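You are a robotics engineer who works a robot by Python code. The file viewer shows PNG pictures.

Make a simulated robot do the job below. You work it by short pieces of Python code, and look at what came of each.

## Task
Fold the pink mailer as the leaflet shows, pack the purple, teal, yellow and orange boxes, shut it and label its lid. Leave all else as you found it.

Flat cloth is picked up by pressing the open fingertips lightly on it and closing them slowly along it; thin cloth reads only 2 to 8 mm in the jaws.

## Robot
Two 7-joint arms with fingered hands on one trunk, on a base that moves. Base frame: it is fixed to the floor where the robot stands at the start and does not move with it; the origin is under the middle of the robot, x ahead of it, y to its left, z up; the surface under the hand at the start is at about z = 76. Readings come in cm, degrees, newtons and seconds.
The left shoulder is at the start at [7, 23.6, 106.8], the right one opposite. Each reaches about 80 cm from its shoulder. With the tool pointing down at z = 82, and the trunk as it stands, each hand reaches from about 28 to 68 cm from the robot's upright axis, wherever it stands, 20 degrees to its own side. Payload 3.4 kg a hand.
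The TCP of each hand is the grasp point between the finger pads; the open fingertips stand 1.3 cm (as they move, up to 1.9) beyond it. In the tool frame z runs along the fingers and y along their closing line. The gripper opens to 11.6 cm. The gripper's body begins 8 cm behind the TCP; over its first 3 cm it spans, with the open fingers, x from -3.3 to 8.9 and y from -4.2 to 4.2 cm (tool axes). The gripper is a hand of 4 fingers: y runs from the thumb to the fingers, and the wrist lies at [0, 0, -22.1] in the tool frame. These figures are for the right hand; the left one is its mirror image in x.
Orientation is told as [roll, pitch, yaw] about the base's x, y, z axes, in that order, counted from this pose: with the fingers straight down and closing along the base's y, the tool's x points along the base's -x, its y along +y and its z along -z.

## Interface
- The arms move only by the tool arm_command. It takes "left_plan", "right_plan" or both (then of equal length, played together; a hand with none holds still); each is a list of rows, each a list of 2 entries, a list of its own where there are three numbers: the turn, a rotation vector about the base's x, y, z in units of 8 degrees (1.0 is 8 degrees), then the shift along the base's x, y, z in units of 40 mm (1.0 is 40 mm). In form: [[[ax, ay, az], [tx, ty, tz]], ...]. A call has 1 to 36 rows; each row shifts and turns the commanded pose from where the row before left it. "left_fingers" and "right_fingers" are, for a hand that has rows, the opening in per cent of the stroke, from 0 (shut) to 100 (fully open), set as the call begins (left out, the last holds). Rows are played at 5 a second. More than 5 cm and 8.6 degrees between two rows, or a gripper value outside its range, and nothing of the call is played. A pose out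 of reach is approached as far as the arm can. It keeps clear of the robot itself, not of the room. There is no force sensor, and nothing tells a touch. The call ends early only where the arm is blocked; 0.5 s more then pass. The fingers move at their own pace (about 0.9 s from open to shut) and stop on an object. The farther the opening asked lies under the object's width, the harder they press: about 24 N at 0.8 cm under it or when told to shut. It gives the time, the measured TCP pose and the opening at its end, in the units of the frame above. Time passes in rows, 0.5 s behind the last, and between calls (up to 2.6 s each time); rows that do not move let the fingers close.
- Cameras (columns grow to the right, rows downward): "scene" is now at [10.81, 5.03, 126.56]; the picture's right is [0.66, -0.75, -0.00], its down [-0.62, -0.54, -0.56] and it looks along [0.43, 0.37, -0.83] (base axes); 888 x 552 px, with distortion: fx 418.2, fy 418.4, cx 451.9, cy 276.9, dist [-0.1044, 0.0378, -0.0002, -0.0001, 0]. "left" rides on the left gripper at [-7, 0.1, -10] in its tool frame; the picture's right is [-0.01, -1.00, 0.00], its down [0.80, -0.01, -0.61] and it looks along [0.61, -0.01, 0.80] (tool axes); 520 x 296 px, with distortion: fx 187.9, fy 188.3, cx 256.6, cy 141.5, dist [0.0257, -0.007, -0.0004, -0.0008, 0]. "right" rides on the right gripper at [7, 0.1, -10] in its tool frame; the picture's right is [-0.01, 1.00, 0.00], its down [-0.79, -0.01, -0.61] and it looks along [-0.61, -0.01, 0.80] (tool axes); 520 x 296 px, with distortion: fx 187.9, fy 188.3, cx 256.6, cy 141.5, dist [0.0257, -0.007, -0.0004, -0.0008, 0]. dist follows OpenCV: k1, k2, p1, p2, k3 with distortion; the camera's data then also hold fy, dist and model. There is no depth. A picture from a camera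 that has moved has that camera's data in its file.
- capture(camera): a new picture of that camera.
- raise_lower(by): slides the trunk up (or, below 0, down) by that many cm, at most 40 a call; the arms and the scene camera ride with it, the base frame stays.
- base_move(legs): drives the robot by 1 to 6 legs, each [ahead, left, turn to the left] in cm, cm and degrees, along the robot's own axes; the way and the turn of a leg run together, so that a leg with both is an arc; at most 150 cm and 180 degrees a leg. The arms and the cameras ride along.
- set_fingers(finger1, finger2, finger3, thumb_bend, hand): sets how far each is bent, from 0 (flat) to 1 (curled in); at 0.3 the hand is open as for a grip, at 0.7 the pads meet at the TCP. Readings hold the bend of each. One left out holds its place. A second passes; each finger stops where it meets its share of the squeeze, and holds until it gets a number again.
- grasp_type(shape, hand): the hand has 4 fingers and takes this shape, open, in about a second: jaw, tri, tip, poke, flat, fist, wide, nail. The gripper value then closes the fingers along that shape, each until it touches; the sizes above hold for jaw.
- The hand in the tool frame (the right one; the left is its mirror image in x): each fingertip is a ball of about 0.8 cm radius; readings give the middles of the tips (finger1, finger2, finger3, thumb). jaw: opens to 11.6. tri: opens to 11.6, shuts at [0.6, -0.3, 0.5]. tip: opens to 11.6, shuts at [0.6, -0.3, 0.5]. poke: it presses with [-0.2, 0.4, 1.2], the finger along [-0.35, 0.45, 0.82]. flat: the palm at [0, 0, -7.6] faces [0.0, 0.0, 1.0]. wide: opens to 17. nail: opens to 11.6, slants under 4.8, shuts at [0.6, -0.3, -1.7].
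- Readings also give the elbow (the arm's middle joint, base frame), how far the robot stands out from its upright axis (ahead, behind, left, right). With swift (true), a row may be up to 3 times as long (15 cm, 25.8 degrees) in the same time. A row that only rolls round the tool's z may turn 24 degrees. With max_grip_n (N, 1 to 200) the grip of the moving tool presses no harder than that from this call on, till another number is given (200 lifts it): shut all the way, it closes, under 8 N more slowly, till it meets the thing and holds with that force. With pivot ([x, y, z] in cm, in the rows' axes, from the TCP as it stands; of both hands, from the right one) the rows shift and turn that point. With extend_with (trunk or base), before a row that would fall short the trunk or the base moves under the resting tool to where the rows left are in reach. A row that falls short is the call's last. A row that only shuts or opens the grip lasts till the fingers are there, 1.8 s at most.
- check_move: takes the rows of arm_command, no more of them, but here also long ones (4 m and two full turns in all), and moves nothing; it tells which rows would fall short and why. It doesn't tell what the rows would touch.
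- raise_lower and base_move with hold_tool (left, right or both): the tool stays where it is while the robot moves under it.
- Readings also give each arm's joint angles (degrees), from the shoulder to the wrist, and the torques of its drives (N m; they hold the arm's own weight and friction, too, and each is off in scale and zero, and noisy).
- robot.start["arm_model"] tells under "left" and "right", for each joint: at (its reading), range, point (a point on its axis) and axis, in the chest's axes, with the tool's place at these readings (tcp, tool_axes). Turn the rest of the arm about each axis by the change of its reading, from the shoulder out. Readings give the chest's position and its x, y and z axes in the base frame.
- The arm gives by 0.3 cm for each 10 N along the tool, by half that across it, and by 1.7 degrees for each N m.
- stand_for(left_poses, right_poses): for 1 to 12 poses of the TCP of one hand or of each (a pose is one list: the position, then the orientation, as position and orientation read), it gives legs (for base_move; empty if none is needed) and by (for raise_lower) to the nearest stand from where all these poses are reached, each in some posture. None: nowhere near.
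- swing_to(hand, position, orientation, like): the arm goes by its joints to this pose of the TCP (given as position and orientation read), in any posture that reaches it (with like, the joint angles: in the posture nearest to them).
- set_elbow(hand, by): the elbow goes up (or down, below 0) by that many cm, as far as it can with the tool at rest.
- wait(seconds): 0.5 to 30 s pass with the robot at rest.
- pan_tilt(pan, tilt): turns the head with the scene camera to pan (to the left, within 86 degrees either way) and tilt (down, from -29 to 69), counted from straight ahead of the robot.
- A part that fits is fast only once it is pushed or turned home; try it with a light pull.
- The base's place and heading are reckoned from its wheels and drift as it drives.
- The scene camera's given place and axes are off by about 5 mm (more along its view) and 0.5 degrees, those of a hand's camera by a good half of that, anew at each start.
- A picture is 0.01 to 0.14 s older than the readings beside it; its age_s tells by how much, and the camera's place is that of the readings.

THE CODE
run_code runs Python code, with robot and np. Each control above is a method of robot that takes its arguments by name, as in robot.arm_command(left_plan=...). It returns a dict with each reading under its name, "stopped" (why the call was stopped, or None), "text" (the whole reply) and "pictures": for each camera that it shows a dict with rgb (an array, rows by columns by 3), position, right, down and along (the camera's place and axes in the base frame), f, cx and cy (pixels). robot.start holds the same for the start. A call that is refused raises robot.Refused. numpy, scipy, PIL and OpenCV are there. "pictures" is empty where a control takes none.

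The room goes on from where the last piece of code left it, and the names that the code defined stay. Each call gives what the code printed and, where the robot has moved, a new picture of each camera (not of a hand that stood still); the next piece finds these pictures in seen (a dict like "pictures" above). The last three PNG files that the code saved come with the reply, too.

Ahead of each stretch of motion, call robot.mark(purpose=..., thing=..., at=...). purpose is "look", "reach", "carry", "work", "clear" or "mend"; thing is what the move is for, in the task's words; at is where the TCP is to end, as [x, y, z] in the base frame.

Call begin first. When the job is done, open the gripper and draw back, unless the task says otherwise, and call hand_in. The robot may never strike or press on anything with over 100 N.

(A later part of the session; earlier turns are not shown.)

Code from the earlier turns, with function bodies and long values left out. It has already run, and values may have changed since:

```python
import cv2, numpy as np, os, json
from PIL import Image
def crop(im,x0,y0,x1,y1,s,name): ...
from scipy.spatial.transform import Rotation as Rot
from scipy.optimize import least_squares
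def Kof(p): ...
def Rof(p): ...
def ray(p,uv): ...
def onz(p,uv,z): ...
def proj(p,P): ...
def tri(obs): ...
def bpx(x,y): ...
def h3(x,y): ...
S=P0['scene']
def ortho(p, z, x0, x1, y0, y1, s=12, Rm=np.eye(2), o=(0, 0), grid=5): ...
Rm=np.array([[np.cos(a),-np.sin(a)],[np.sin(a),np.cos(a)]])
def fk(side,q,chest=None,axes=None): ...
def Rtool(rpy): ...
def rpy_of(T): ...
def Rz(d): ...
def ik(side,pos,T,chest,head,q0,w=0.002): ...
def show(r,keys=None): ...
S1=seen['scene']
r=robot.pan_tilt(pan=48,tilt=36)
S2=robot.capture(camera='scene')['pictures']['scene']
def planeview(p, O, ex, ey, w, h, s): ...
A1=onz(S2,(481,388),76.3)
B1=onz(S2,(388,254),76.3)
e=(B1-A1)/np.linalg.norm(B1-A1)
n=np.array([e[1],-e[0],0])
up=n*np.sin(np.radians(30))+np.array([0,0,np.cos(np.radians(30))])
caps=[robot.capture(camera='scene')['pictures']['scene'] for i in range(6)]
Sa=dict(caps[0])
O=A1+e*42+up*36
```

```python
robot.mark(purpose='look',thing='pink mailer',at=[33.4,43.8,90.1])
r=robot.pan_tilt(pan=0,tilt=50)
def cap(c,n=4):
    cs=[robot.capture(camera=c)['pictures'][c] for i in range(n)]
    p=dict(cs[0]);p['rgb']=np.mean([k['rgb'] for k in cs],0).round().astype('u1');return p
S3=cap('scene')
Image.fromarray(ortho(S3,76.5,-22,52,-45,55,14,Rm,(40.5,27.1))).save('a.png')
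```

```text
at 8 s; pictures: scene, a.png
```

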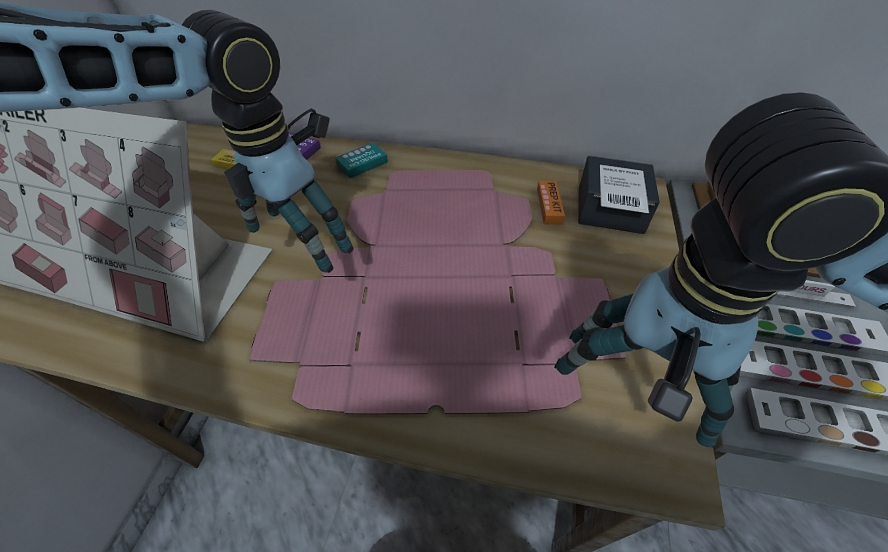

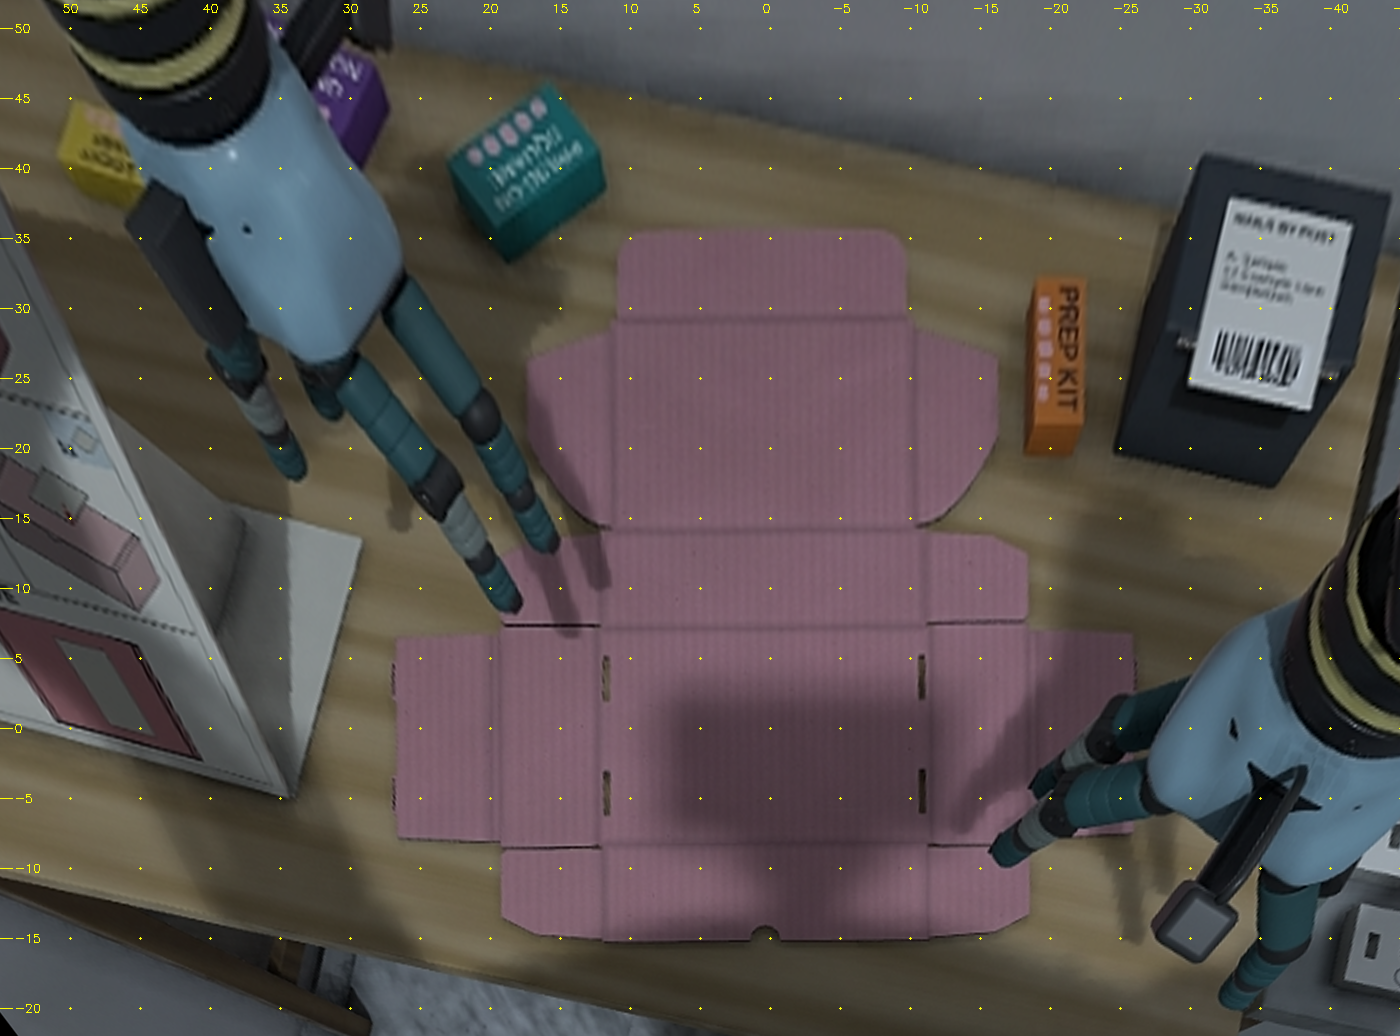

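```python
HEAD=32.1
OW=np.r_[np.array([40.5,27.1])+Rm@np.array([-0.55,0.4]),0]
RW=Rz(HEAD)
def W2B(p): return OW+RW@np.array(p,float)
def B2W(p): return (np.array(p,float)-OW)@RW
def Rx(d): return Rot.from_euler('x',d,degrees=True).as_matrix()
def Ry(d): return Rot.from_euler('y',d,degrees=True).as_matrix()
D0=np.diag([-1.,1,-1])
def TW(yaw,tu=0,tv=0):
    "tool axes in W: yaw about z, then lean; tu>0: fingers point ahead; tv>0: fingers point left"
    return Rx(tv)@Ry(-tu)@Rz(yaw)@D0
last=r
def upd(r):
    global last
    if 'left_position' in r: last=r
    return r
def meas(side,r=None):
    r=r or last
    return B2W(r[side+'_position']),RW.T@Rtool(r[side+'_orientation'])
def tips(side,r=None):
    r=r or last;p,T=meas(side,r);return p+np.array(r[side+'_fingertips'])@T.T
def chest(r=None):
    r=r or last;return np.array(r['chest position']),np.array(r['chest axes'])
def ikW(side,p,T,q0,w=0.002,ch=None,hd=None):
    c,ax=chest()
    if ch is not None:c=ch
    if hd is None: hd=last['robot x, y, heading'][2]
    q,err,pts=ik(side,W2B(p),RW@T,c,hd,np.array(q0,float),w)
    return q,err,B2W(pts)
def orthoW(p,z,u0,u1,v0,v1,s=20,grid=5): return ortho(p,z,u0,u1,v0,v1,s,RW[:2,:2],OW[:2],grid)
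def save(im,n): Image.fromarray(im).save(n)
print(meas('left'),meas('right'))
qL,err,pts=ikW('left',[1.5,5.5,84],TW(90),[55,25,-45,80,70,-100,-130]);print(qL,err,pts[3])
q0=np.array(last['left_joint angles']);c,ax=chest()
for t in np.linspace(0,1,11):
    p,T,pts=fk('left',q0+(qL-q0)*t,c,ax);print(round(t,1),B2W(p),(RW.T@T)[:,2],B2W(pts[3]),B2W(pts[5]))
print('leaflet edge',B2W(A1),B2W(A1+up*30.5))
```

```text
(array([ 3.43, 17.54, 90.09]), array([[-0.85,  0.53, -0.  ],
       [ 0.53,  0.85, -0.  ],
       [-0.  , -0.  , -1.  ]])) (array([-18.18, -19.49,  92.47]), array([[-0.85,  0.53, -0.  ],
       [ 0.53,  0.85,  0.  ],
       [ 0.  ,  0.  , -1.  ]]))
[  62.68   19.28  -55.41   88.65   61.76 -111.67 -123.5 ] 0.0002821402457004175 [-16.46  28.05  96.2 ]
0.0 [ 3.14 17.36 90.16] [ 0. -0. -1.] [-20.7   34.87 119.75] [  3.13  17.39 112.3 ]
0.1 [ 3.84 30.82 93.95] [ 0.08  0.08 -0.99] [-25.91  40.08 120.45] [  2.14  29.03 115.95]
0.2 [ 0.83 41.56 94.92] [ 0.09  0.1  -0.99] [-31.13  44.28 118.73] [ -1.12  39.28 116.86]
0.3 [-3.43 48.22 92.48] [ 0.06  0.06 -1.  ] [-35.31  47.22 114.84] [ -4.83  46.92 114.54]
0.4 [-6.7  50.22 87.51] [ 0.02 -0.04 -1.  ] [-37.64  48.69 109.44] [ -7.25  51.03 109.63]
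0.5 [-7.76 47.75 81.84] [-0.02 -0.15 -0.99] [-37.64  48.6  103.5 ] [ -7.26  51.11 103.72]
0.6 [-6.56 41.68 77.35] [-0.08 -0.25 -0.97] [-35.31  46.94  98.1 ] [-4.84 47.14 98.73]
0.7 [-3.97 33.23 75.3 ] [-0.13 -0.29 -0.95] [-31.13  43.84  94.22] [-1.02 39.58 96.3 ]
0.8 [-1.2  23.72 76.04] [-0.16 -0.25 -0.95] [-25.93  39.48  92.52] [ 2.44 29.34 97.15]
0.9 [ 0.78 14.28 79.17] [-0.13 -0.15 -0.98] [-20.75  34.14  93.23] [  3.69  17.6  100.87]
1.0 [ 1.41  5.67 83.87] [-0.  0. -1.] [-16.58  28.16  96.12] [  1.47   5.68 106.01]
leaflet edge [-4.52 33.46 76.3 ] [ 10.16  29.32 102.71]
at 8 s; pictures: none, as the robot has not moved
```

```python
def swingpath(side,qa,qb,n=21):
    c,ax=chest();out=[]
    for t in np.linspace(0,1,n):
        p,T,pts=fk(side,qa+(qb-qa)*t,c,ax);out.append(np.r_[B2W(p),B2W(pts[3]),B2W(pts[5])])
    return np.array(out)
for P1 in ([-15,10,90],[-20,10,90],[-20,18,90],[-25,15,90],[-12,0,90],[-20,0,90]):
  for P2 in ([1.5,5.5,86],[-12,5.5,86],[-18,8,86]):
    qa,ea,pa=ikW('left',P1,TW(-90),[-50,120,45,120,110,-80,40])
    qb,eb,pb=ikW('left',P2,TW(90),[45,45,-35,110,70,-100,-130])
    sp=swingpath('left',qa,qb)
    i=np.argmax(sp[:,1])
    print(P1,P2,qa.round(),round(ea,2),qb.round(),round(eb,2),'maxv',sp[i,:3].round(),'minz',sp[:,2].min().round(),'len',np.linalg.norm(np.diff(sp[:,:3],axis=0),axis=1).sum().round())
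```

```text
[-15, 10, 90] [1.5, 5.5, 86] [-45. 139.  57. 132. 116. -69.  77.] 0.0 [  63.   18.  -53.   89.   61. -115. -124.] 0.0 maxv [-5. 37. 90.] minz 82.0 len 70.0
[-15, 10, 90] [-12, 5.5, 86] [-45. 139.  57. 132. 116. -69.  77.] 0.0 [  61.   30.  -59.  122.   75. -115.  -97.] 0.0 maxv [-11.  30.  90.] minz 84.0 len 50.0
[-15, 10, 90] [-18, 8, 86] [-45. 139.  57. 132. 116. -69.  77.] 0.0 [  58.   37.  -59.  137.   79. -115.  -89.] 0.0 maxv [-14.  28.  89.] minz 85.0 len 43.0
[-20, 10, 90] [1.5, 5.5, 86] [-41. 137.  58. 142. 117. -68.  84.] 0.0 [  63.   18.  -53.   89.   61. -115. -124.] 0.0 maxv [-5. 34. 92.] minz 83.0 len 65.0
[-20, 10, 90] [-12, 5.5, 86] [-41. 137.  58. 142. 117. -68.  84.] 0.0 [  61.   30.  -59.  122.   75. -115.  -97.] 0.0 maxv [-12.  27.  91.] minz 85.0 len 44.0
[-20, 10, 90] [-18, 8, 86] [-41. 137.  58. 142. 117. -68.  84.] 0.0 [  58.   37.  -59.  137.   79. -115.  -89.] 0.0 maxv [-16.  25.  90.] minz 85.0 len 37.0
[-20, 18, 90] [1.5, 5.5, 86] [-35. 116.  48. 144. 113. -80.  70.] 1.1 [  63.   18.  -53.   89.   61. -115. -124.] 0.0 maxv [-8. 31. 89.] minz 83.0 len 48.0
[-20, 18, 90] [-12, 5.5, 86] [-35. 116.  48. 144. 113. -80.  70.] 1.1 [  61.   30.  -59.  122.   75. -115.  -97.] 0.0 maxv [-15.  26.  88.] minz 85.0 len 31.0
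[-20, 18, 90] [-18, 8, 86] [-35. 116.  48. 144. 113. -80.  70.] 1.1 [  58.   37.  -59.  137.   79. -115.  -89.] 0.0 maxv [-18.  24.  89.] minz 85.0 len 25.0
[-25, 15, 90] [1.5, 5.5, 86] [-35. 130.  53. 144. 124. -74.  76.] 3.79 [  63.   18.  -53.   89.   61. -115. -124.] 0.0 maxv [-7. 31. 91.] minz 83.0 len 56.0
[-25, 15, 90] [-12, 5.5, 86] [-35. 130.  53. 144. 124. -74.  76.] 3.79 [  61.   30.  -59.  122.   75. -115.  -97.] 0.0 maxv [-15.  26.  90.] minz 85.0 len 37.0
[-25, 15, 90] [-18, 8, 86] [-35. 130.  53. 144. 124. -74.  76.] 3.79 [  58.   37.  -59.  137.   79. -115.  -89.] 0.0 maxv [-18.  24.  89.] minz 86.0 len 29.0
[-12, 0, 90] [1.5, 5.5, 86] [-66. 147.  77. 121. 107. -75.  85.] 2.79 [  63.   18.  -53.   89.   61. -115. -124.] 0.0 maxv [-5. 44. 91.] minz 80.0 len 95.0
[-12, 0, 90] [-12, 5.5, 86] [-66. 147.  77. 121. 107. -75.  85.] 2.79 [  61.   30.  -59.  122.   75. -115.  -97.] 0.0 maxv [-10.  36.  89.] minz 83.0 len 72.0
[-12, 0, 90] [-18, 8, 86] [-66. 147.  77. 121. 107. -75.  85.] 2.79 [  58.   37.  -59.  137.   79. -115.  -89.] 0.0 maxv [-12.  33.  89.] minz 84.0 len 63.0
[-20, 0, 90] [1.5, 5.5, 86] [-66. 147.  82. 133. 108. -75.  98.] 2.44 [  63.   18.  -53.   89.   61. -115. -124.] 0.0 maxv [-6. 41. 90.] minz 81.0 len 90.0
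[-20, 0, 90] [-12, 5.5, 86] [-66. 147.  82. 133. 108. -75.  98.] 2.44 [  61.   30.  -59.  122.   75. -115.  -97.] 0.0 maxv [-11.  33.  90.] minz 84.0 len 66.0
[-20, 0, 90] [-18, 8, 86] [-66. 147.  82. 133. 108. -75.  98.] 2.44 [  58.   37.  -59.  137.   79. -115.  -89.] 0.0 maxv [-14.  30.  90.] minz 85.0 len 57.0
at 8 s; pictures: none, as the robot has not moved
```

```python
from scipy.spatial.transform import Slerp
CMD={s:meas(s) for s in('left','right')}
def sync(s): CMD[s]=meas(s)
def ang(Ta,Tb): return np.degrees(np.linalg.norm(Rot.from_matrix(Tb@Ta.T).as_rotvec()))
def resample(start,wps,n=None,step=3.5,astep=7.5,ease=True):
    "poses along start->wps; returns list of n poses, or the needed count if n is None"
    P=[start]+[(np.array(p,float),T) for p,T in wps]
    cost=[max(np.linalg.norm(P[i+1][0]-P[i][0])/step,ang(P[i][1],P[i+1][1])/astep,1e-6) for i in range(len(P)-1)]
    cum=np.r_[0,np.cumsum(cost)];tot=cum[-1]
    if n is None: return max(1,int(np.ceil(tot+(1 if ease and tot>2 else 0)-1e-6)))
    w=np.ones(n)
    if ease and n>3: w[0]=w[-1]=0.5
    s=np.cumsum(w)/w.sum()*tot;out=[]
    for x in s:
        i=min(np.searchsorted(cum,x-1e-9,side='right')-1,len(cost)-1);i=max(i,0);f=min(1,(x-cum[i])/cost[i])
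        rv=Rot.from_matrix(P[i+1][1]@P[i][1].T).as_rotvec()
        out.append((P[i][0]+(P[i+1][0]-P[i][0])*f,Rot.from_rotvec(rv*f).as_matrix()@P[i][1]))
    return out
def torows(start,poses):
    rows=[];p0,T0=start
    for p,T in poses:
        rv=np.degrees(Rot.from_matrix(T@T0.T).as_rotvec())
        rows.append([(RW@rv/8).tolist(),(RW@(np.array(p)-p0)/4).tolist()]);p0,T0=np.array(p),T
    return rows
def rep(r,sides=('left','right')):
    if r.get('stopped'): print('STOPPED',r['stopped'])
    for s in sides:
        p,T=meas(s,r)
        print(s,'pos',p,'err',p-CMD[s][0],'aerr %.1f'%ang(T,CMD[s][1]),'open',r[s+'_opening'],'bend',r[s+'_bend'],'\n   q',r[s+'_joint angles'],'tq',r[s+'_joint torques'],'elbow',B2W(r[s+'_elbow']).round())
def go(left=None,right=None,lf=None,rf=None,n=None,step=3.5,astep=7.5,ease=True,check=False,quiet=False,hold=0,**kw):
    w={s:x for s,x in(('left',left),('right',right)) if x is not None}
    if n is None: n=max(resample(CMD[s],x,None,step,astep,ease) if len(x) else 1 for s,x in w.items())
    poses={s:(resample(CMD[s],x,n,step,astep,ease) if len(x) else [CMD[s]]*n) for s,x in w.items()}
    for s in poses: poses[s]=poses[s]+[poses[s][-1]]*hold
    n+=hold
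    if check:
        for s in w:
            rows=torows(CMD[s],poses[s]) if n<=36 else torows(CMD[s],poses[s][::-1][::int(np.ceil(n/36))][::-1])
            print(s,n,robot.check_move(**{s+'_plan':rows})['text'])
        return
    for i in range(0,n,36):
        a=dict(kw)
        for s in w: a[s+'_plan']=torows(CMD[s],poses[s][i:i+36])
        if lf is not None: a['left_fingers']=lf
        if rf is not None: a['right_fingers']=rf
        r=upd(robot.arm_command(**a))
        for s in w: CMD[s]=poses[s][i:i+36][-1]
        if r['stopped']:
            print(r['text'][:600])
            break
    if not quiet: rep(r,list(w))
    return r
robot.mark(purpose='reach',thing='pink mailer',at=W2B([-12,-7,84]).round(1).tolist())
r=upd(robot.grasp_type(shape='nail',hand='right'))
print(r['right_fingertips'],r['right_opening'],r['right_bend'])
Lw=[([-17,15,90],TW(-150))];Rw=[([-13,-9,85],TW(90))]
go(Lw,Rw,check=True)
```

```text
[[1.91, 6.6, 0.52], [-1.91, 6.62, 0.49], [-1.88, -6.64, 0.45], [1.88, -6.57, 0.47]] 11.59 [0.3, 0.3, 0.3, 0.3]
left 18 every row is in reach
left fingertips at the last pose, as now bent (base frame): [[22.3, 25.9, 89.5], [24.0, 29.3, 89.5], [12.4, 35.5, 89.5], [10.6, 32.1, 89.5]]
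right 18 every row is in reach
right fingertips at the last pose, as now bent (base frame): [[28.9, 7.5, 84.5], [26.9, 10.7, 84.5], [38.1, 17.7, 84.5], [40.1, 14.5, 84.5]]
at 9 s; pictures: scene
```

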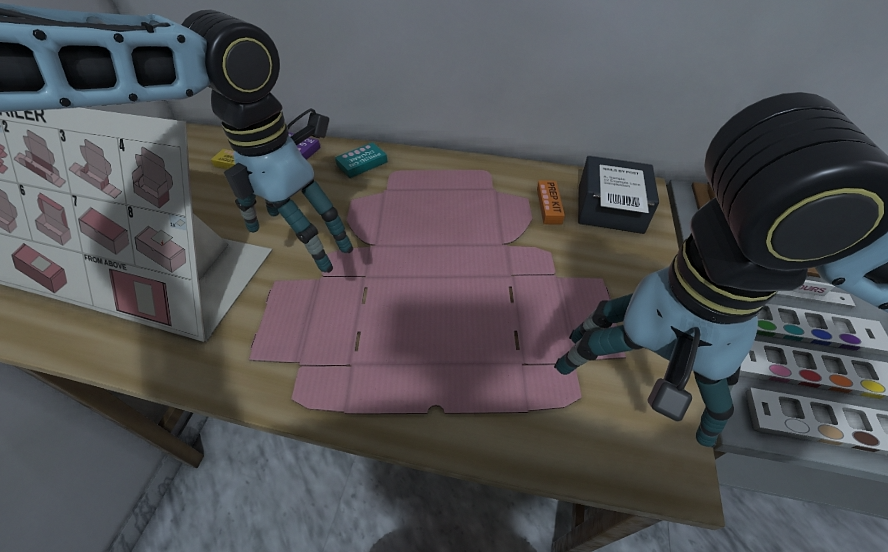

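```python
r=go(Lw,Rw,lf=0,rf=30)
print(r['right_fingertips'],r['left_fingertips'])
```

```text
left pos [-17.31  14.9   90.13] err [-0.31 -0.1   0.13] aerr 0.3 open 0.0 bend [0.71, 0.72, 0.71, 0.7] 
   q [-44.9, 123.6, 57.8, 140.5, 110.9, -77.0, 15.4] tq [8.94, 2.67, 3.95, -2.26, 0.06, -0.03, -0.01] elbow [-28.  43. 118.]
right pos [-13.13  -8.85  85.  ] err [-0.13  0.15 -0.  ] aerr 0.4 open 3.45 bend [0.62, 0.62, 0.62, 0.48] 
   q [78.7, 34.3, -79.2, 123.0, 84.5, -98.8, -92.7] tq [10.07, 0.12, 5.56, 0.19, 0.05, -0.05, -0.02] elbow [-18. -39. 103.]
[[1.91, 2.53, -1.74], [-1.92, 2.47, -1.68], [-1.91, -2.51, -1.67], [1.96, -2.44, -1.74]] [[-1.89, 0.71, 0.46], [1.87, 0.34, 0.39], [1.86, -0.53, 0.42], [-1.81, -0.28, 0.35]]
at 14 s; pictures: scene, right, left
```

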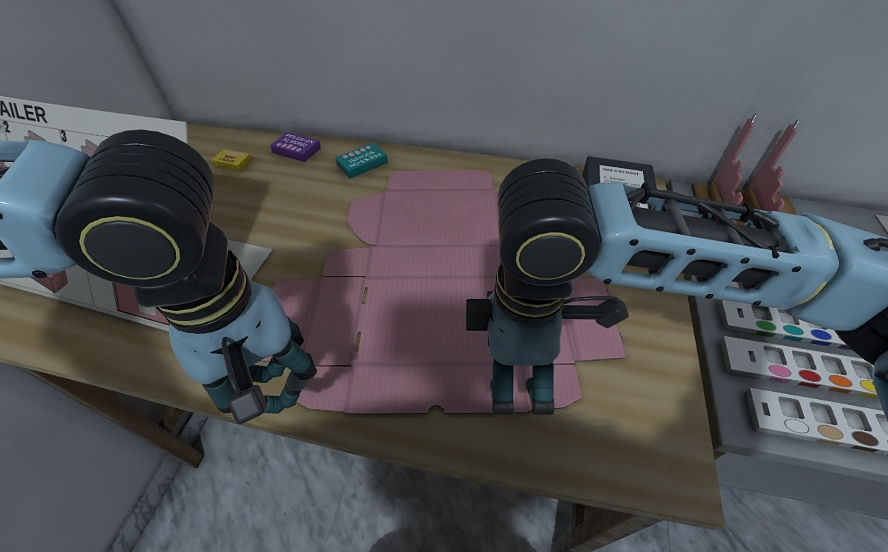

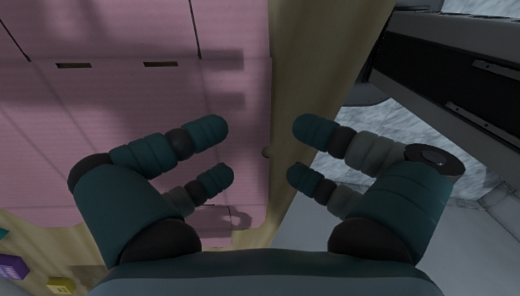

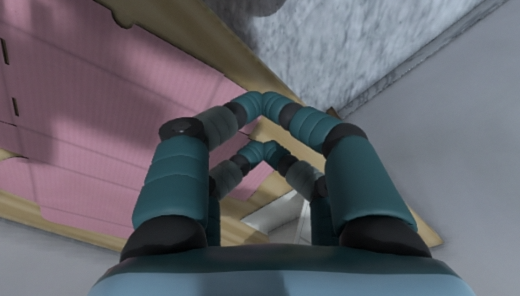

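```python
S4=cap('scene');R4=cap('right');L4=cap('left')
def bright(im,g=1.5): return np.clip(im.astype(float)*g,0,255).astype('u1')
crop(bright(R4['rgb']),0,0,520,296,3,'a.png')
crop(bright(S4['rgb']),200,115,400,195,7,'b.png')
qa=np.array(last['left_joint angles'])
for P2 in([-12,8,86],[-14,10,86],[-6,7,86]):
    qb,eb,pb=ikW('left',P2,TW(90),[45,45,-35,110,70,-100,-130])
    sp=swingpath('left',qa,qb,11);print(qb,eb);print(sp[:,:3].T.round())
```

```text
[  58.64   34.53  -56.93  124.64   75.54 -115.    -99.99] 0.0010442151023871175
[[-18. -15. -14. -14. -14. -14. -13. -13. -12. -12. -12.]
 [ 15.  20.  24.  27.  28.  27.  24.  20.  16.  12.   8.]
 [ 90.  91.  91.  90.  89.  87.  86.  85.  85.  85.  86.]]
[  56.23   39.54  -54.83  130.82   77.37 -115.    -98.91] 0.0010655107969698013
[[-18. -16. -15. -15. -15. -15. -15. -14. -14. -14. -14.]
 [ 15.  20.  24.  27.  27.  26.  24.  21.  17.  13.  10.]
 [ 90.  91.  91.  90.  89.  87.  86.  85.  85.  85.  86.]]
[  60.79   28.48  -56.05  109.98   70.66 -115.   -109.91] 0.0008639845643580459
[[-18. -14. -12. -12. -11. -10.  -9.  -8.  -7.  -6.  -6.]
 [ 15.  21.  25.  29.  30.  29.  26.  22.  17.  12.   7.]
 [ 90.  91.  92.  91.  89.  87.  85.  84.  84.  85.  86.]]
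at 14 s; pictures: a.png, b.png
```

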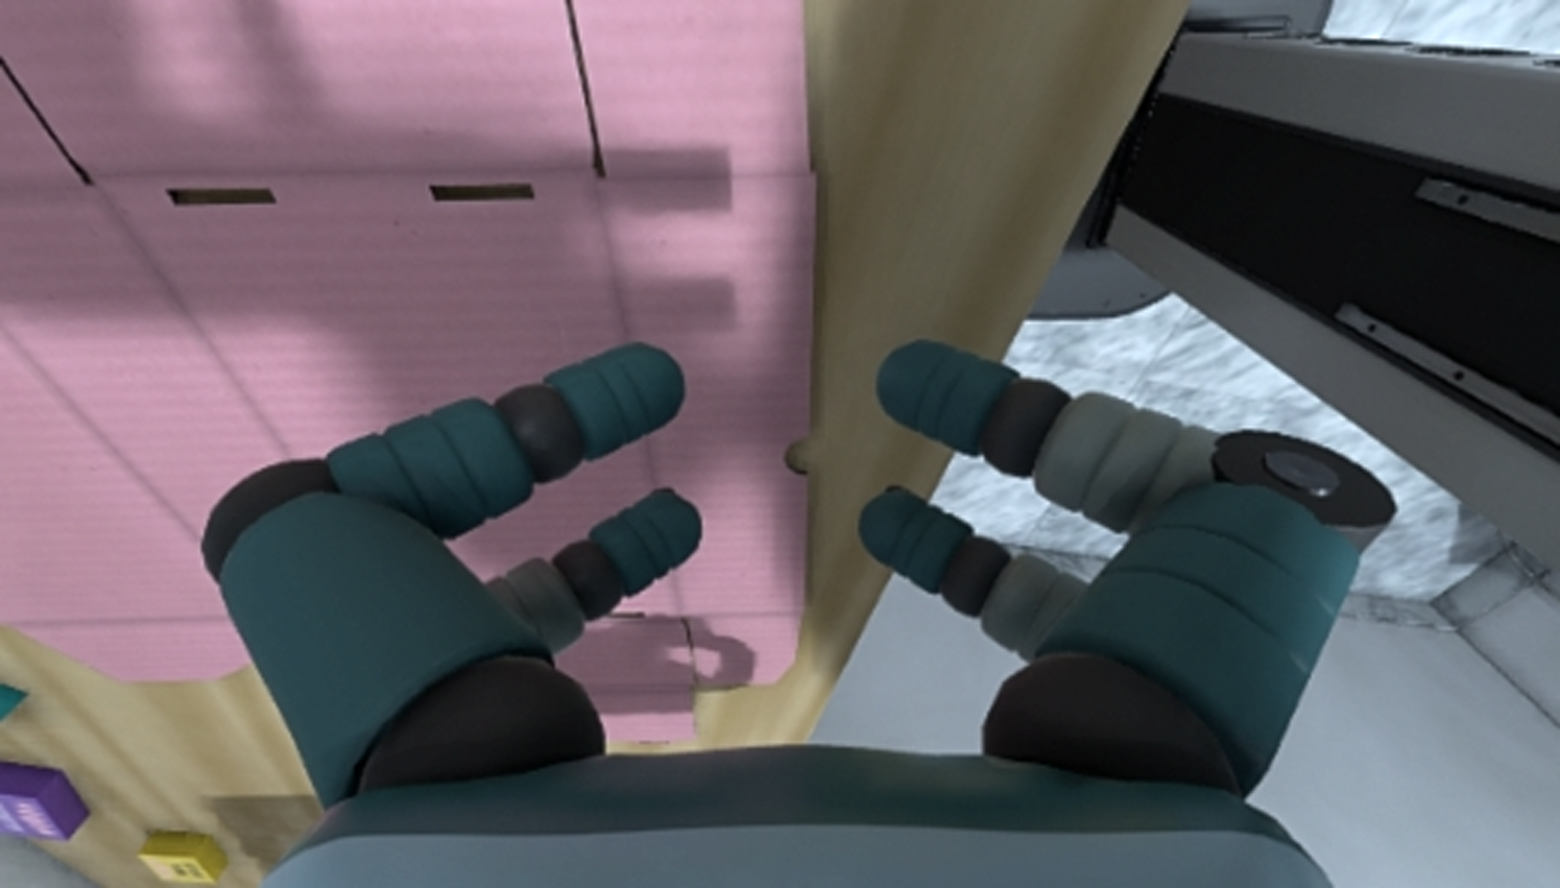

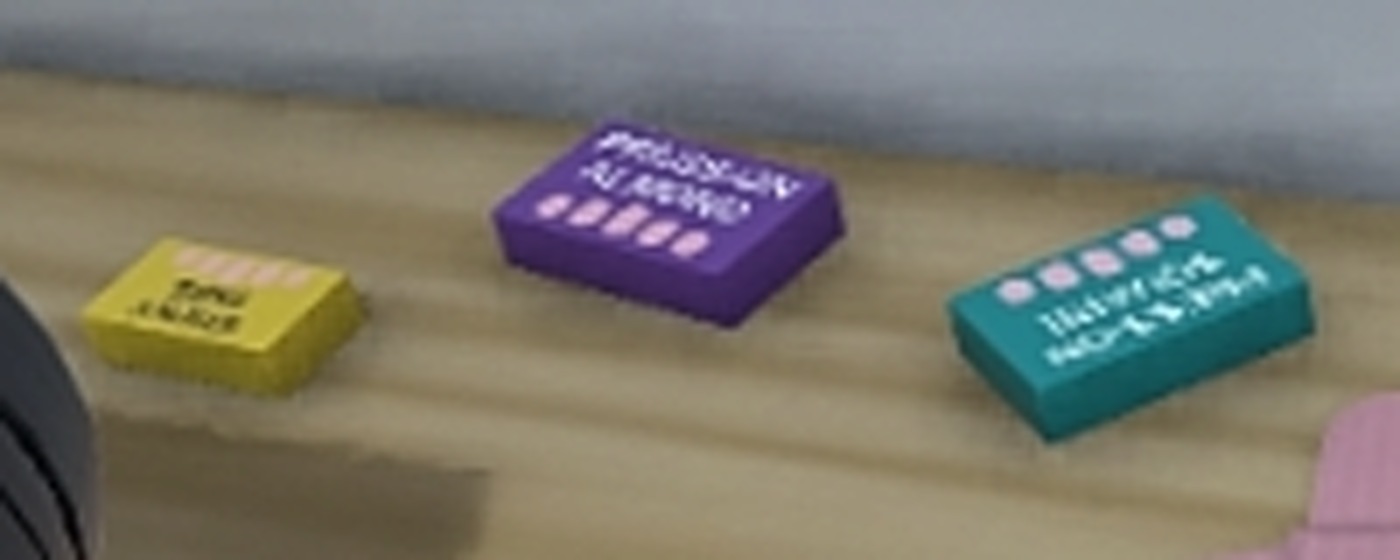

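```python
P2=[-13,10,85.5]
qb,eb,pb=ikW('left',P2,TW(90),[45,50,-35,120,80,-100,-100]);print(qb,eb)
robot.mark(purpose='reach',thing='pink mailer',at=W2B(P2).round(1).tolist())
r=upd(robot.swing_to(hand='left',position=W2B(P2).tolist(),orientation=rpy_of(RW@TW(90)).tolist(),like=qb.tolist()))
CMD['left']=(np.array(P2,float),TW(90))
rep(r);print(r['clock'],r['chest position'])
```

```text
[  55.26   38.87  -54.43  128.73   75.51 -115.   -101.16] 0.0005570891691125101
left pos [-12.87  10.05  85.55] err [0.13 0.05 0.05] aerr 0.2 open 0.0 bend [0.71, 0.72, 0.71, 0.7] 
   q [63.8, 42.1, -62.7, 128.9, 80.2, -108.9, -99.2] tq [11.57, 0.2, 4.22, 1.57, -0.09, -0.1, -0.09] elbow [-20.  38.  99.]
right pos [-13.13  -8.88  85.  ] err [-0.13  0.12 -0.  ] aerr 0.4 open 3.45 bend [0.62, 0.62, 0.62, 0.48] 
   q [78.7, 34.3, -79.1, 123.1, 84.6, -98.9, -92.7] tq [9.51, 0.36, 5.93, 0.46, -0.04, 0.02, -0.02] elbow [-18. -39. 103.]
16.8 [0.25, 0.23, 107.09]
at 17 s; pictures: scene, left
```

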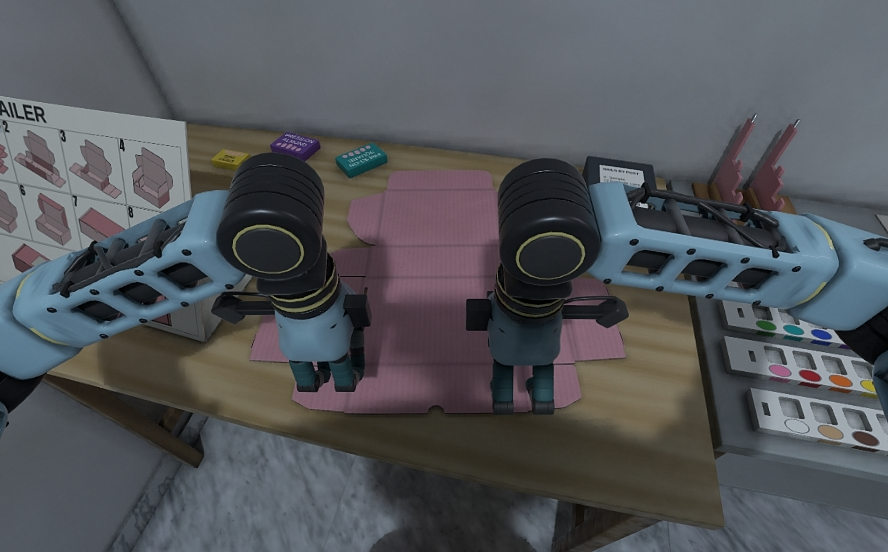

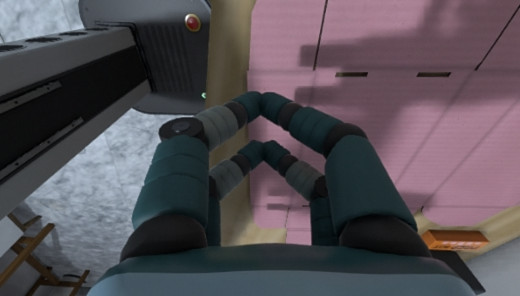

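```python
L5=cap('left');R5=cap('right');S5=cap('scene')
crop(bright(L5['rgb']),0,0,520,296,3,'a.png')
a=orthoW(L5,76.5,-18,12,-20,20,22);b=orthoW(R5,76.5,-18,12,-20,20,22)
save(bright(np.vstack([a,b]),1.4),'b.png')
```

```text
at 17 s; pictures: a.png, b.png
```

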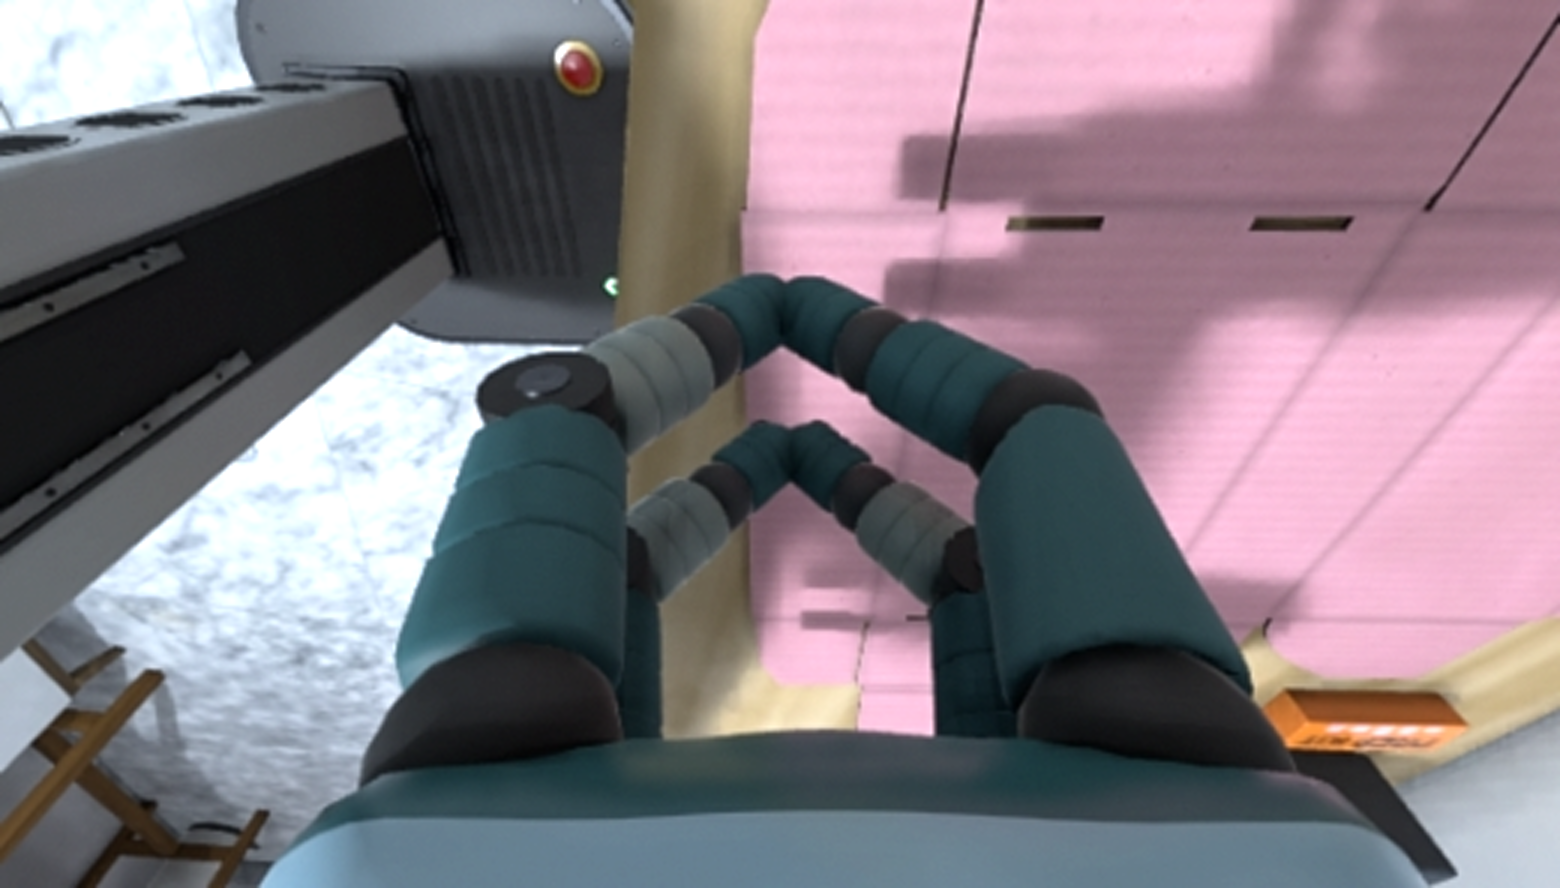

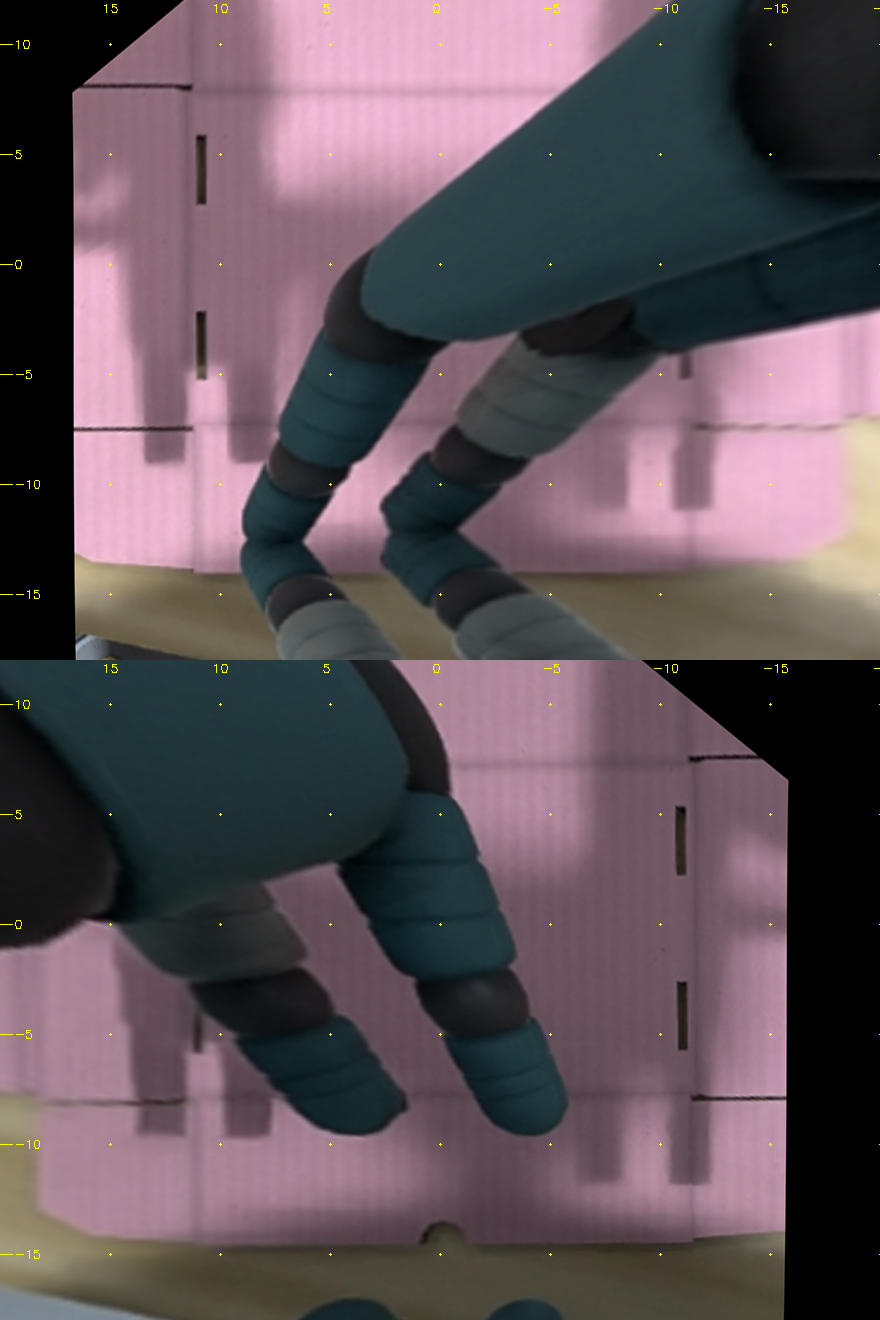

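```python
def bearing(p,uvs):
    d=ray(p,[h3(*x) for x in uvs])@RW; o=B2W(p['position']); return o[:2],d[:,:2]/np.linalg.norm(d[:,:2],axis=1,keepdims=True)
def isect(a,b):
    t=np.linalg.solve(np.c_[a[1].mean(0),-b[1].mean(0)],b[0]-a[0]);return a[0]+t[0]*a[1].mean(0)
lf_=bearing(L5,[(0,660),(452,272)]);ln=bearing(L5,[(0,190),(390,88)]);rf_=bearing(R4,[(1560,575),(1108,248)]);rn=bearing(R4,[(1560,85),(1190,35)])
print(lf_,ln,rf_,rn)
print('front right',isect(lf_,rn),'front left',isect(ln,rf_),'robot axis',B2W(last['robot x, y, heading'][:2]+[0]))
for uv in [(300,437),(440,468),(600,500),(724,528),(668,180),(400,150),(190,125)]: print(uv,B2W(onz(S5,uv,76.3)))
def s7(x,y): return (200+(x+0.5)/7-0.5,115+(y+0.5)/7-0.5)
def boxfit(p,top,bot,zt=76.3):
    # top: pixel corners of the top; bot: {index: pixel of the bottom corner below it}
    def f(x):
        c,yaw,a,b,h=x[:2],x[2],x[3],x[4],x[5]
        R=Rz(yaw)[:2,:2];C=np.array([c+R@[sx*a/2,sy*b/2] for sx,sy in((1,1),(1,-1),(-1,-1),(-1,1))])
        e=[(proj(p,[W2B(np.r_[k,zt+h]) for k in C])-np.array(top)).ravel()]
        for i,uv in bot.items(): e.append(proj(p,W2B(np.r_[C[i],zt]))[0]-uv)
        return np.concatenate(e)
    c0=B2W(onz(p,np.mean(top,0),78))
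    s=least_squares(f,[c0[0],c0[1],0,6,8,2]);return s.x,np.abs(s.fun).max()
print('yellow',boxfit(S4,[s7(168,238),s7(345,268),s7(268,352),s7(82,315)],{2:s7(280,395),1:s7(366,315)}))
print('purple',boxfit(S4,[s7(613,120),s7(833,175),s7(722,274),s7(492,212)],{2:s7(735,328),1:s7(847,230),3:s7(505,265)}))
print('teal',boxfit(S4,[s7(1207,197),s7(1308,280),s7(1040,385),s7(948,300)],{2:s7(1050,443),1:s7(1314,333)}))
```

```text
(array([-13.  ,  16.83]), array([[-0.82, -0.58],
       [-0.82, -0.58]])) (array([-13.  ,  16.83]), array([[-0.98, -0.21],
       [-0.98, -0.21]])) (array([-13.04, -15.83]), array([[-0.85,  0.52],
       [-0.85,  0.52]])) (array([-13.04, -15.83]), array([[-0.99,  0.11],
       [-1.  ,  0.1 ]]))
front right [-53.26 -11.61] front left [-52.5    8.26] robot axis [-48.52  -1.93   0.  ]
(300, 437) [-17.76  16.73  76.3 ]
(440, 468) [-21.3   -0.59  76.3 ]
(600, 500) [-25.17 -18.75  76.3 ]
(724, 528) [-28.57 -32.11  76.3 ]
(668, 180) [ 33.59 -46.75  76.3 ]
(400, 150) [43.77  8.91 76.3 ]
(190, 125) [56.83 61.91 76.3 ]
yellow (array([ 40.29,  44.98, -17.21,   4.26,   6.79,   1.62]), np.float64(0.6610070157934445))
purple (array([ 44.63,  31.96, -24.42,   5.8 ,   8.95,   1.89]), np.float64(0.6148313926719879))
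teal (array([ 39.01,  16.55, -53.  ,   8.85,   5.73,   1.89]), np.float64(0.5932000518954226))
at 17 s; pictures: none, as the robot has not moved
```

```python
robot.mark(purpose='reach',thing='pink mailer: base and front wall',at=W2B([-13.2,-7,76.4]).round(1).tolist())
r=go([([0,8,80.5],TW(90)),([3.5,8,78.3],TW(90))],[([-13.2,-7,76.5],TW(90,4))],step=3)
print(tips('left'),tips('right'))
```

```text
left pos [ 3.29  7.97 78.27] err [-0.21 -0.03 -0.03] aerr 0.3 open 0.0 bend [0.71, 0.72, 0.71, 0.7] 
   q [71.2, 26.7, -75.8, 84.1, 72.8, -93.6, -124.7] tq [14.95, -0.04, 4.82, 2.63, -0.08, 0.0, -0.01] elbow [-16.  31. 100.]
right pos [-13.4   -6.81  76.4 ] err [-0.2   0.19 -0.1 ] aerr 0.5 open 3.45 bend [0.62, 0.62, 0.62, 0.48] 
   q [71.1, 30.7, -89.2, 121.4, 67.7, -90.9, -89.8] tq [9.92, -0.44, 5.64, 1.65, -0.03, 0.02, -0.07] elbow [-18. -37.  99.]
[[ 2.58  9.86 77.81]
 [ 2.95  6.1  77.88]
 [ 3.82  6.11 77.85]
 [ 3.57  9.78 77.92]] [[-16.04  -8.71  77.98]
 [-15.96  -4.88  77.92]
 [-10.99  -4.91  78.22]
 [-11.08  -8.78  78.29]]
at 19 s; pictures: scene, right, left
```

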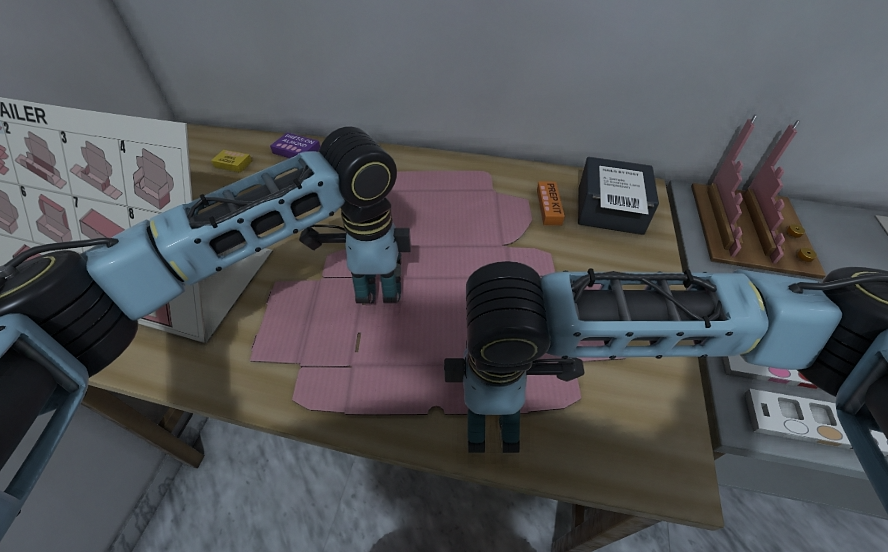

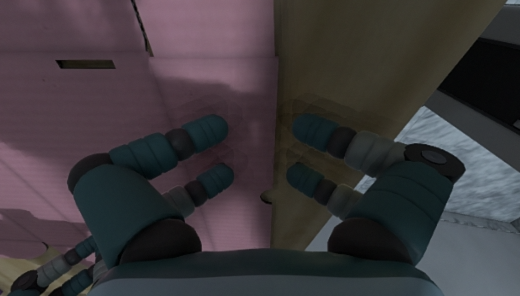

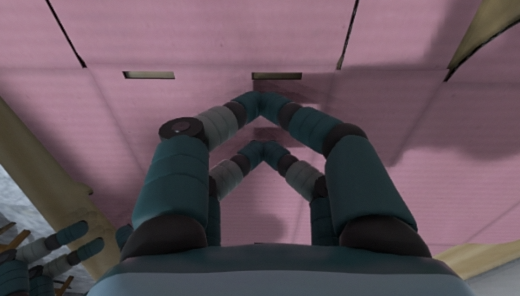

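```python
def jac(side,r):
    c,ax=chest(r);q=np.array(r[side+'_joint angles'],float);p0,T0,_=fk(side,q,c,ax);J=np.zeros((3,7))
    for i in range(7):
        d=q.copy();d[i]+=0.01;J[:,i]=(fk(side,d,c,ax)[0]-p0)/np.radians(0.01)/100
    return RW.T@J
def force(side,r,r0):
    "rough force that the hand puts on the world (W axes), against reading r0"
    dt=np.array(r[side+'_joint torques'])-np.array(r0[side+'_joint torques'])
    w=np.array([1,1,1,1,3,3,3.])
    return np.linalg.lstsq(jac(side,r).T*w[:,None],dt*w,rcond=None)[0]
r0=last
for zl,zr in((77.7,75.9),(77.4,75.6)):
    r=go([([3.5,8,zl],TW(90))],[([-13.2,-7,zr],TW(90,4))],n=2,quiet=True)
    for s in('left','right'): print(s,CMD[s][0][2],meas(s)[0],'tips z',tips(s)[:,2],'tool z',np.array(r[s+'_fingertips'])[:,2],'F',force(s,r,r0))
```

```text
left 77.7 [ 3.47  7.98 77.87] tips z [77.41 77.48 77.45 77.52] tool z [0.46 0.39 0.42 0.35] F [ 0.05 -0.06 -0.17]
right 75.9 [-13.43  -6.94  76.03] tips z [77.6  77.54 77.86 77.93] tool z [-1.74 -1.68 -1.67 -1.74] F [-0.03 -0.3  -1.  ]
left 77.4 [ 3.41  7.83 77.6 ] tips z [77.21 77.21 77.18 77.25] tool z [0.39 0.39 0.42 0.35] F [-1.1  -1.94 -3.99]
right 75.6 [-13.25  -6.93  75.67] tips z [77.24 77.18 77.5  77.57] tool z [-1.74 -1.68 -1.67 -1.74] F [-0.04  0.23 -0.57]
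at 21 s; pictures: scene, right, left
```

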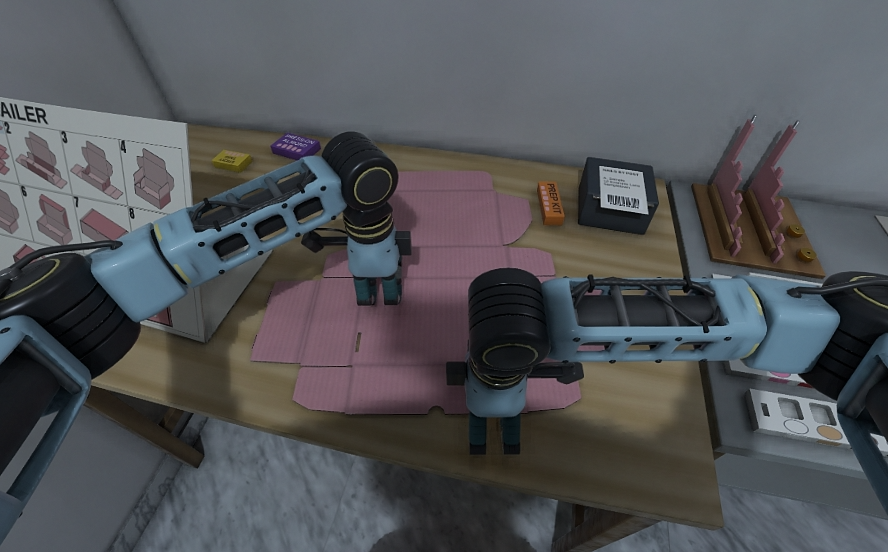

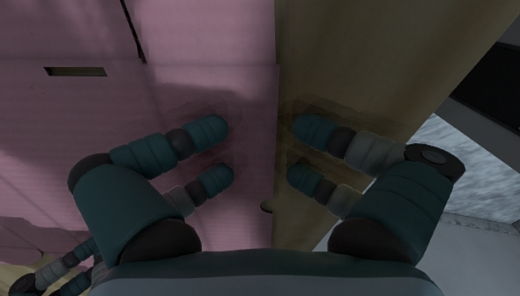

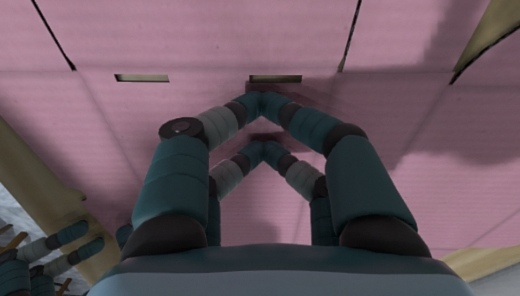

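```python
def tell(r,sides=('left','right')):
    for s in sides: print(s,'cmd',CMD[s][0],'at',meas(s)[0],'tips z',tips(s)[:,2],'tool',np.array(r[s+'_fingertips'])[:,1:].round(2).tolist(),'F',force(s,r,r0))
r=go([([3.5,8,77.3],TW(90))],[([-13.2,-7,75.3],TW(90,4))],n=2,quiet=True);tell(r)
```

```text
left cmd [ 3.5  8.  77.3] at [ 3.42  7.82 77.59] tips z [77.21 77.19 77.16 77.25] tool [[0.66, 0.39], [0.34, 0.39], [-0.53, 0.42], [-0.28, 0.35]] F [-0.1  -2.95 -5.77]
right cmd [-13.2  -7.   75.3] at [-13.31  -6.88  75.41] tips z [76.98 76.92 77.24 77.31] tool [[2.53, -1.74], [2.47, -1.68], [-2.51, -1.67], [-2.44, -1.74]] F [-0.06  0.23 -1.28]
at 22 s; pictures: scene
```

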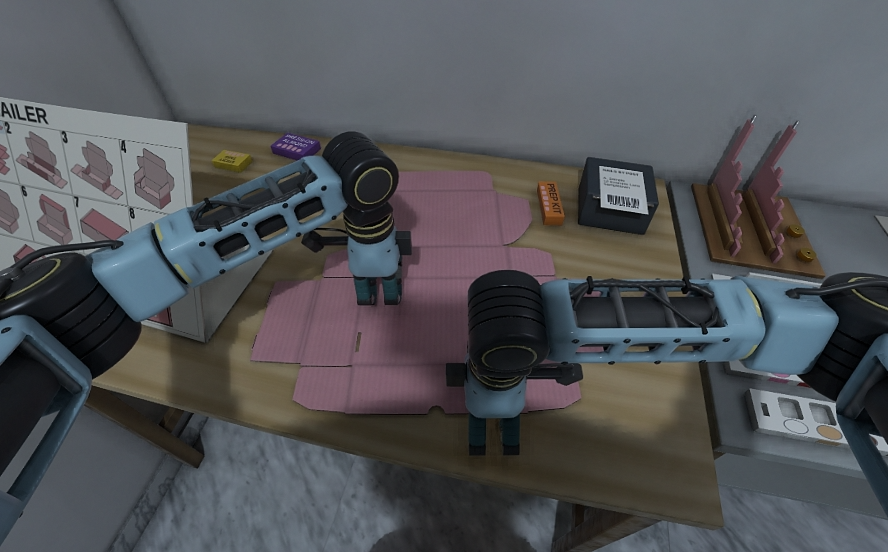

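```python
r=go(None,[([-13.1,-7,75.15],TW(90,5.5))],n=2,quiet=True);tell(r,['right'])
R6=cap('right');L6=cap('left')
crop(bright(R6['rgb'],2.2),160,70,400,240,6,'a.png')
crop(bright(L6['rgb'],1.6),0,170,180,296,7,'b.png')
```

```text
right cmd [-13.1   -7.    75.15] at [-13.3   -6.88  75.4 ] tips z [76.98 76.93 77.29 77.35] tool [[2.49, -1.82], [2.42, -1.75], [-2.51, -1.67], [-2.44, -1.74]] F [ 2.77 -0.51 -5.84]
at 23 s; pictures: scene, a.png, b.png
```

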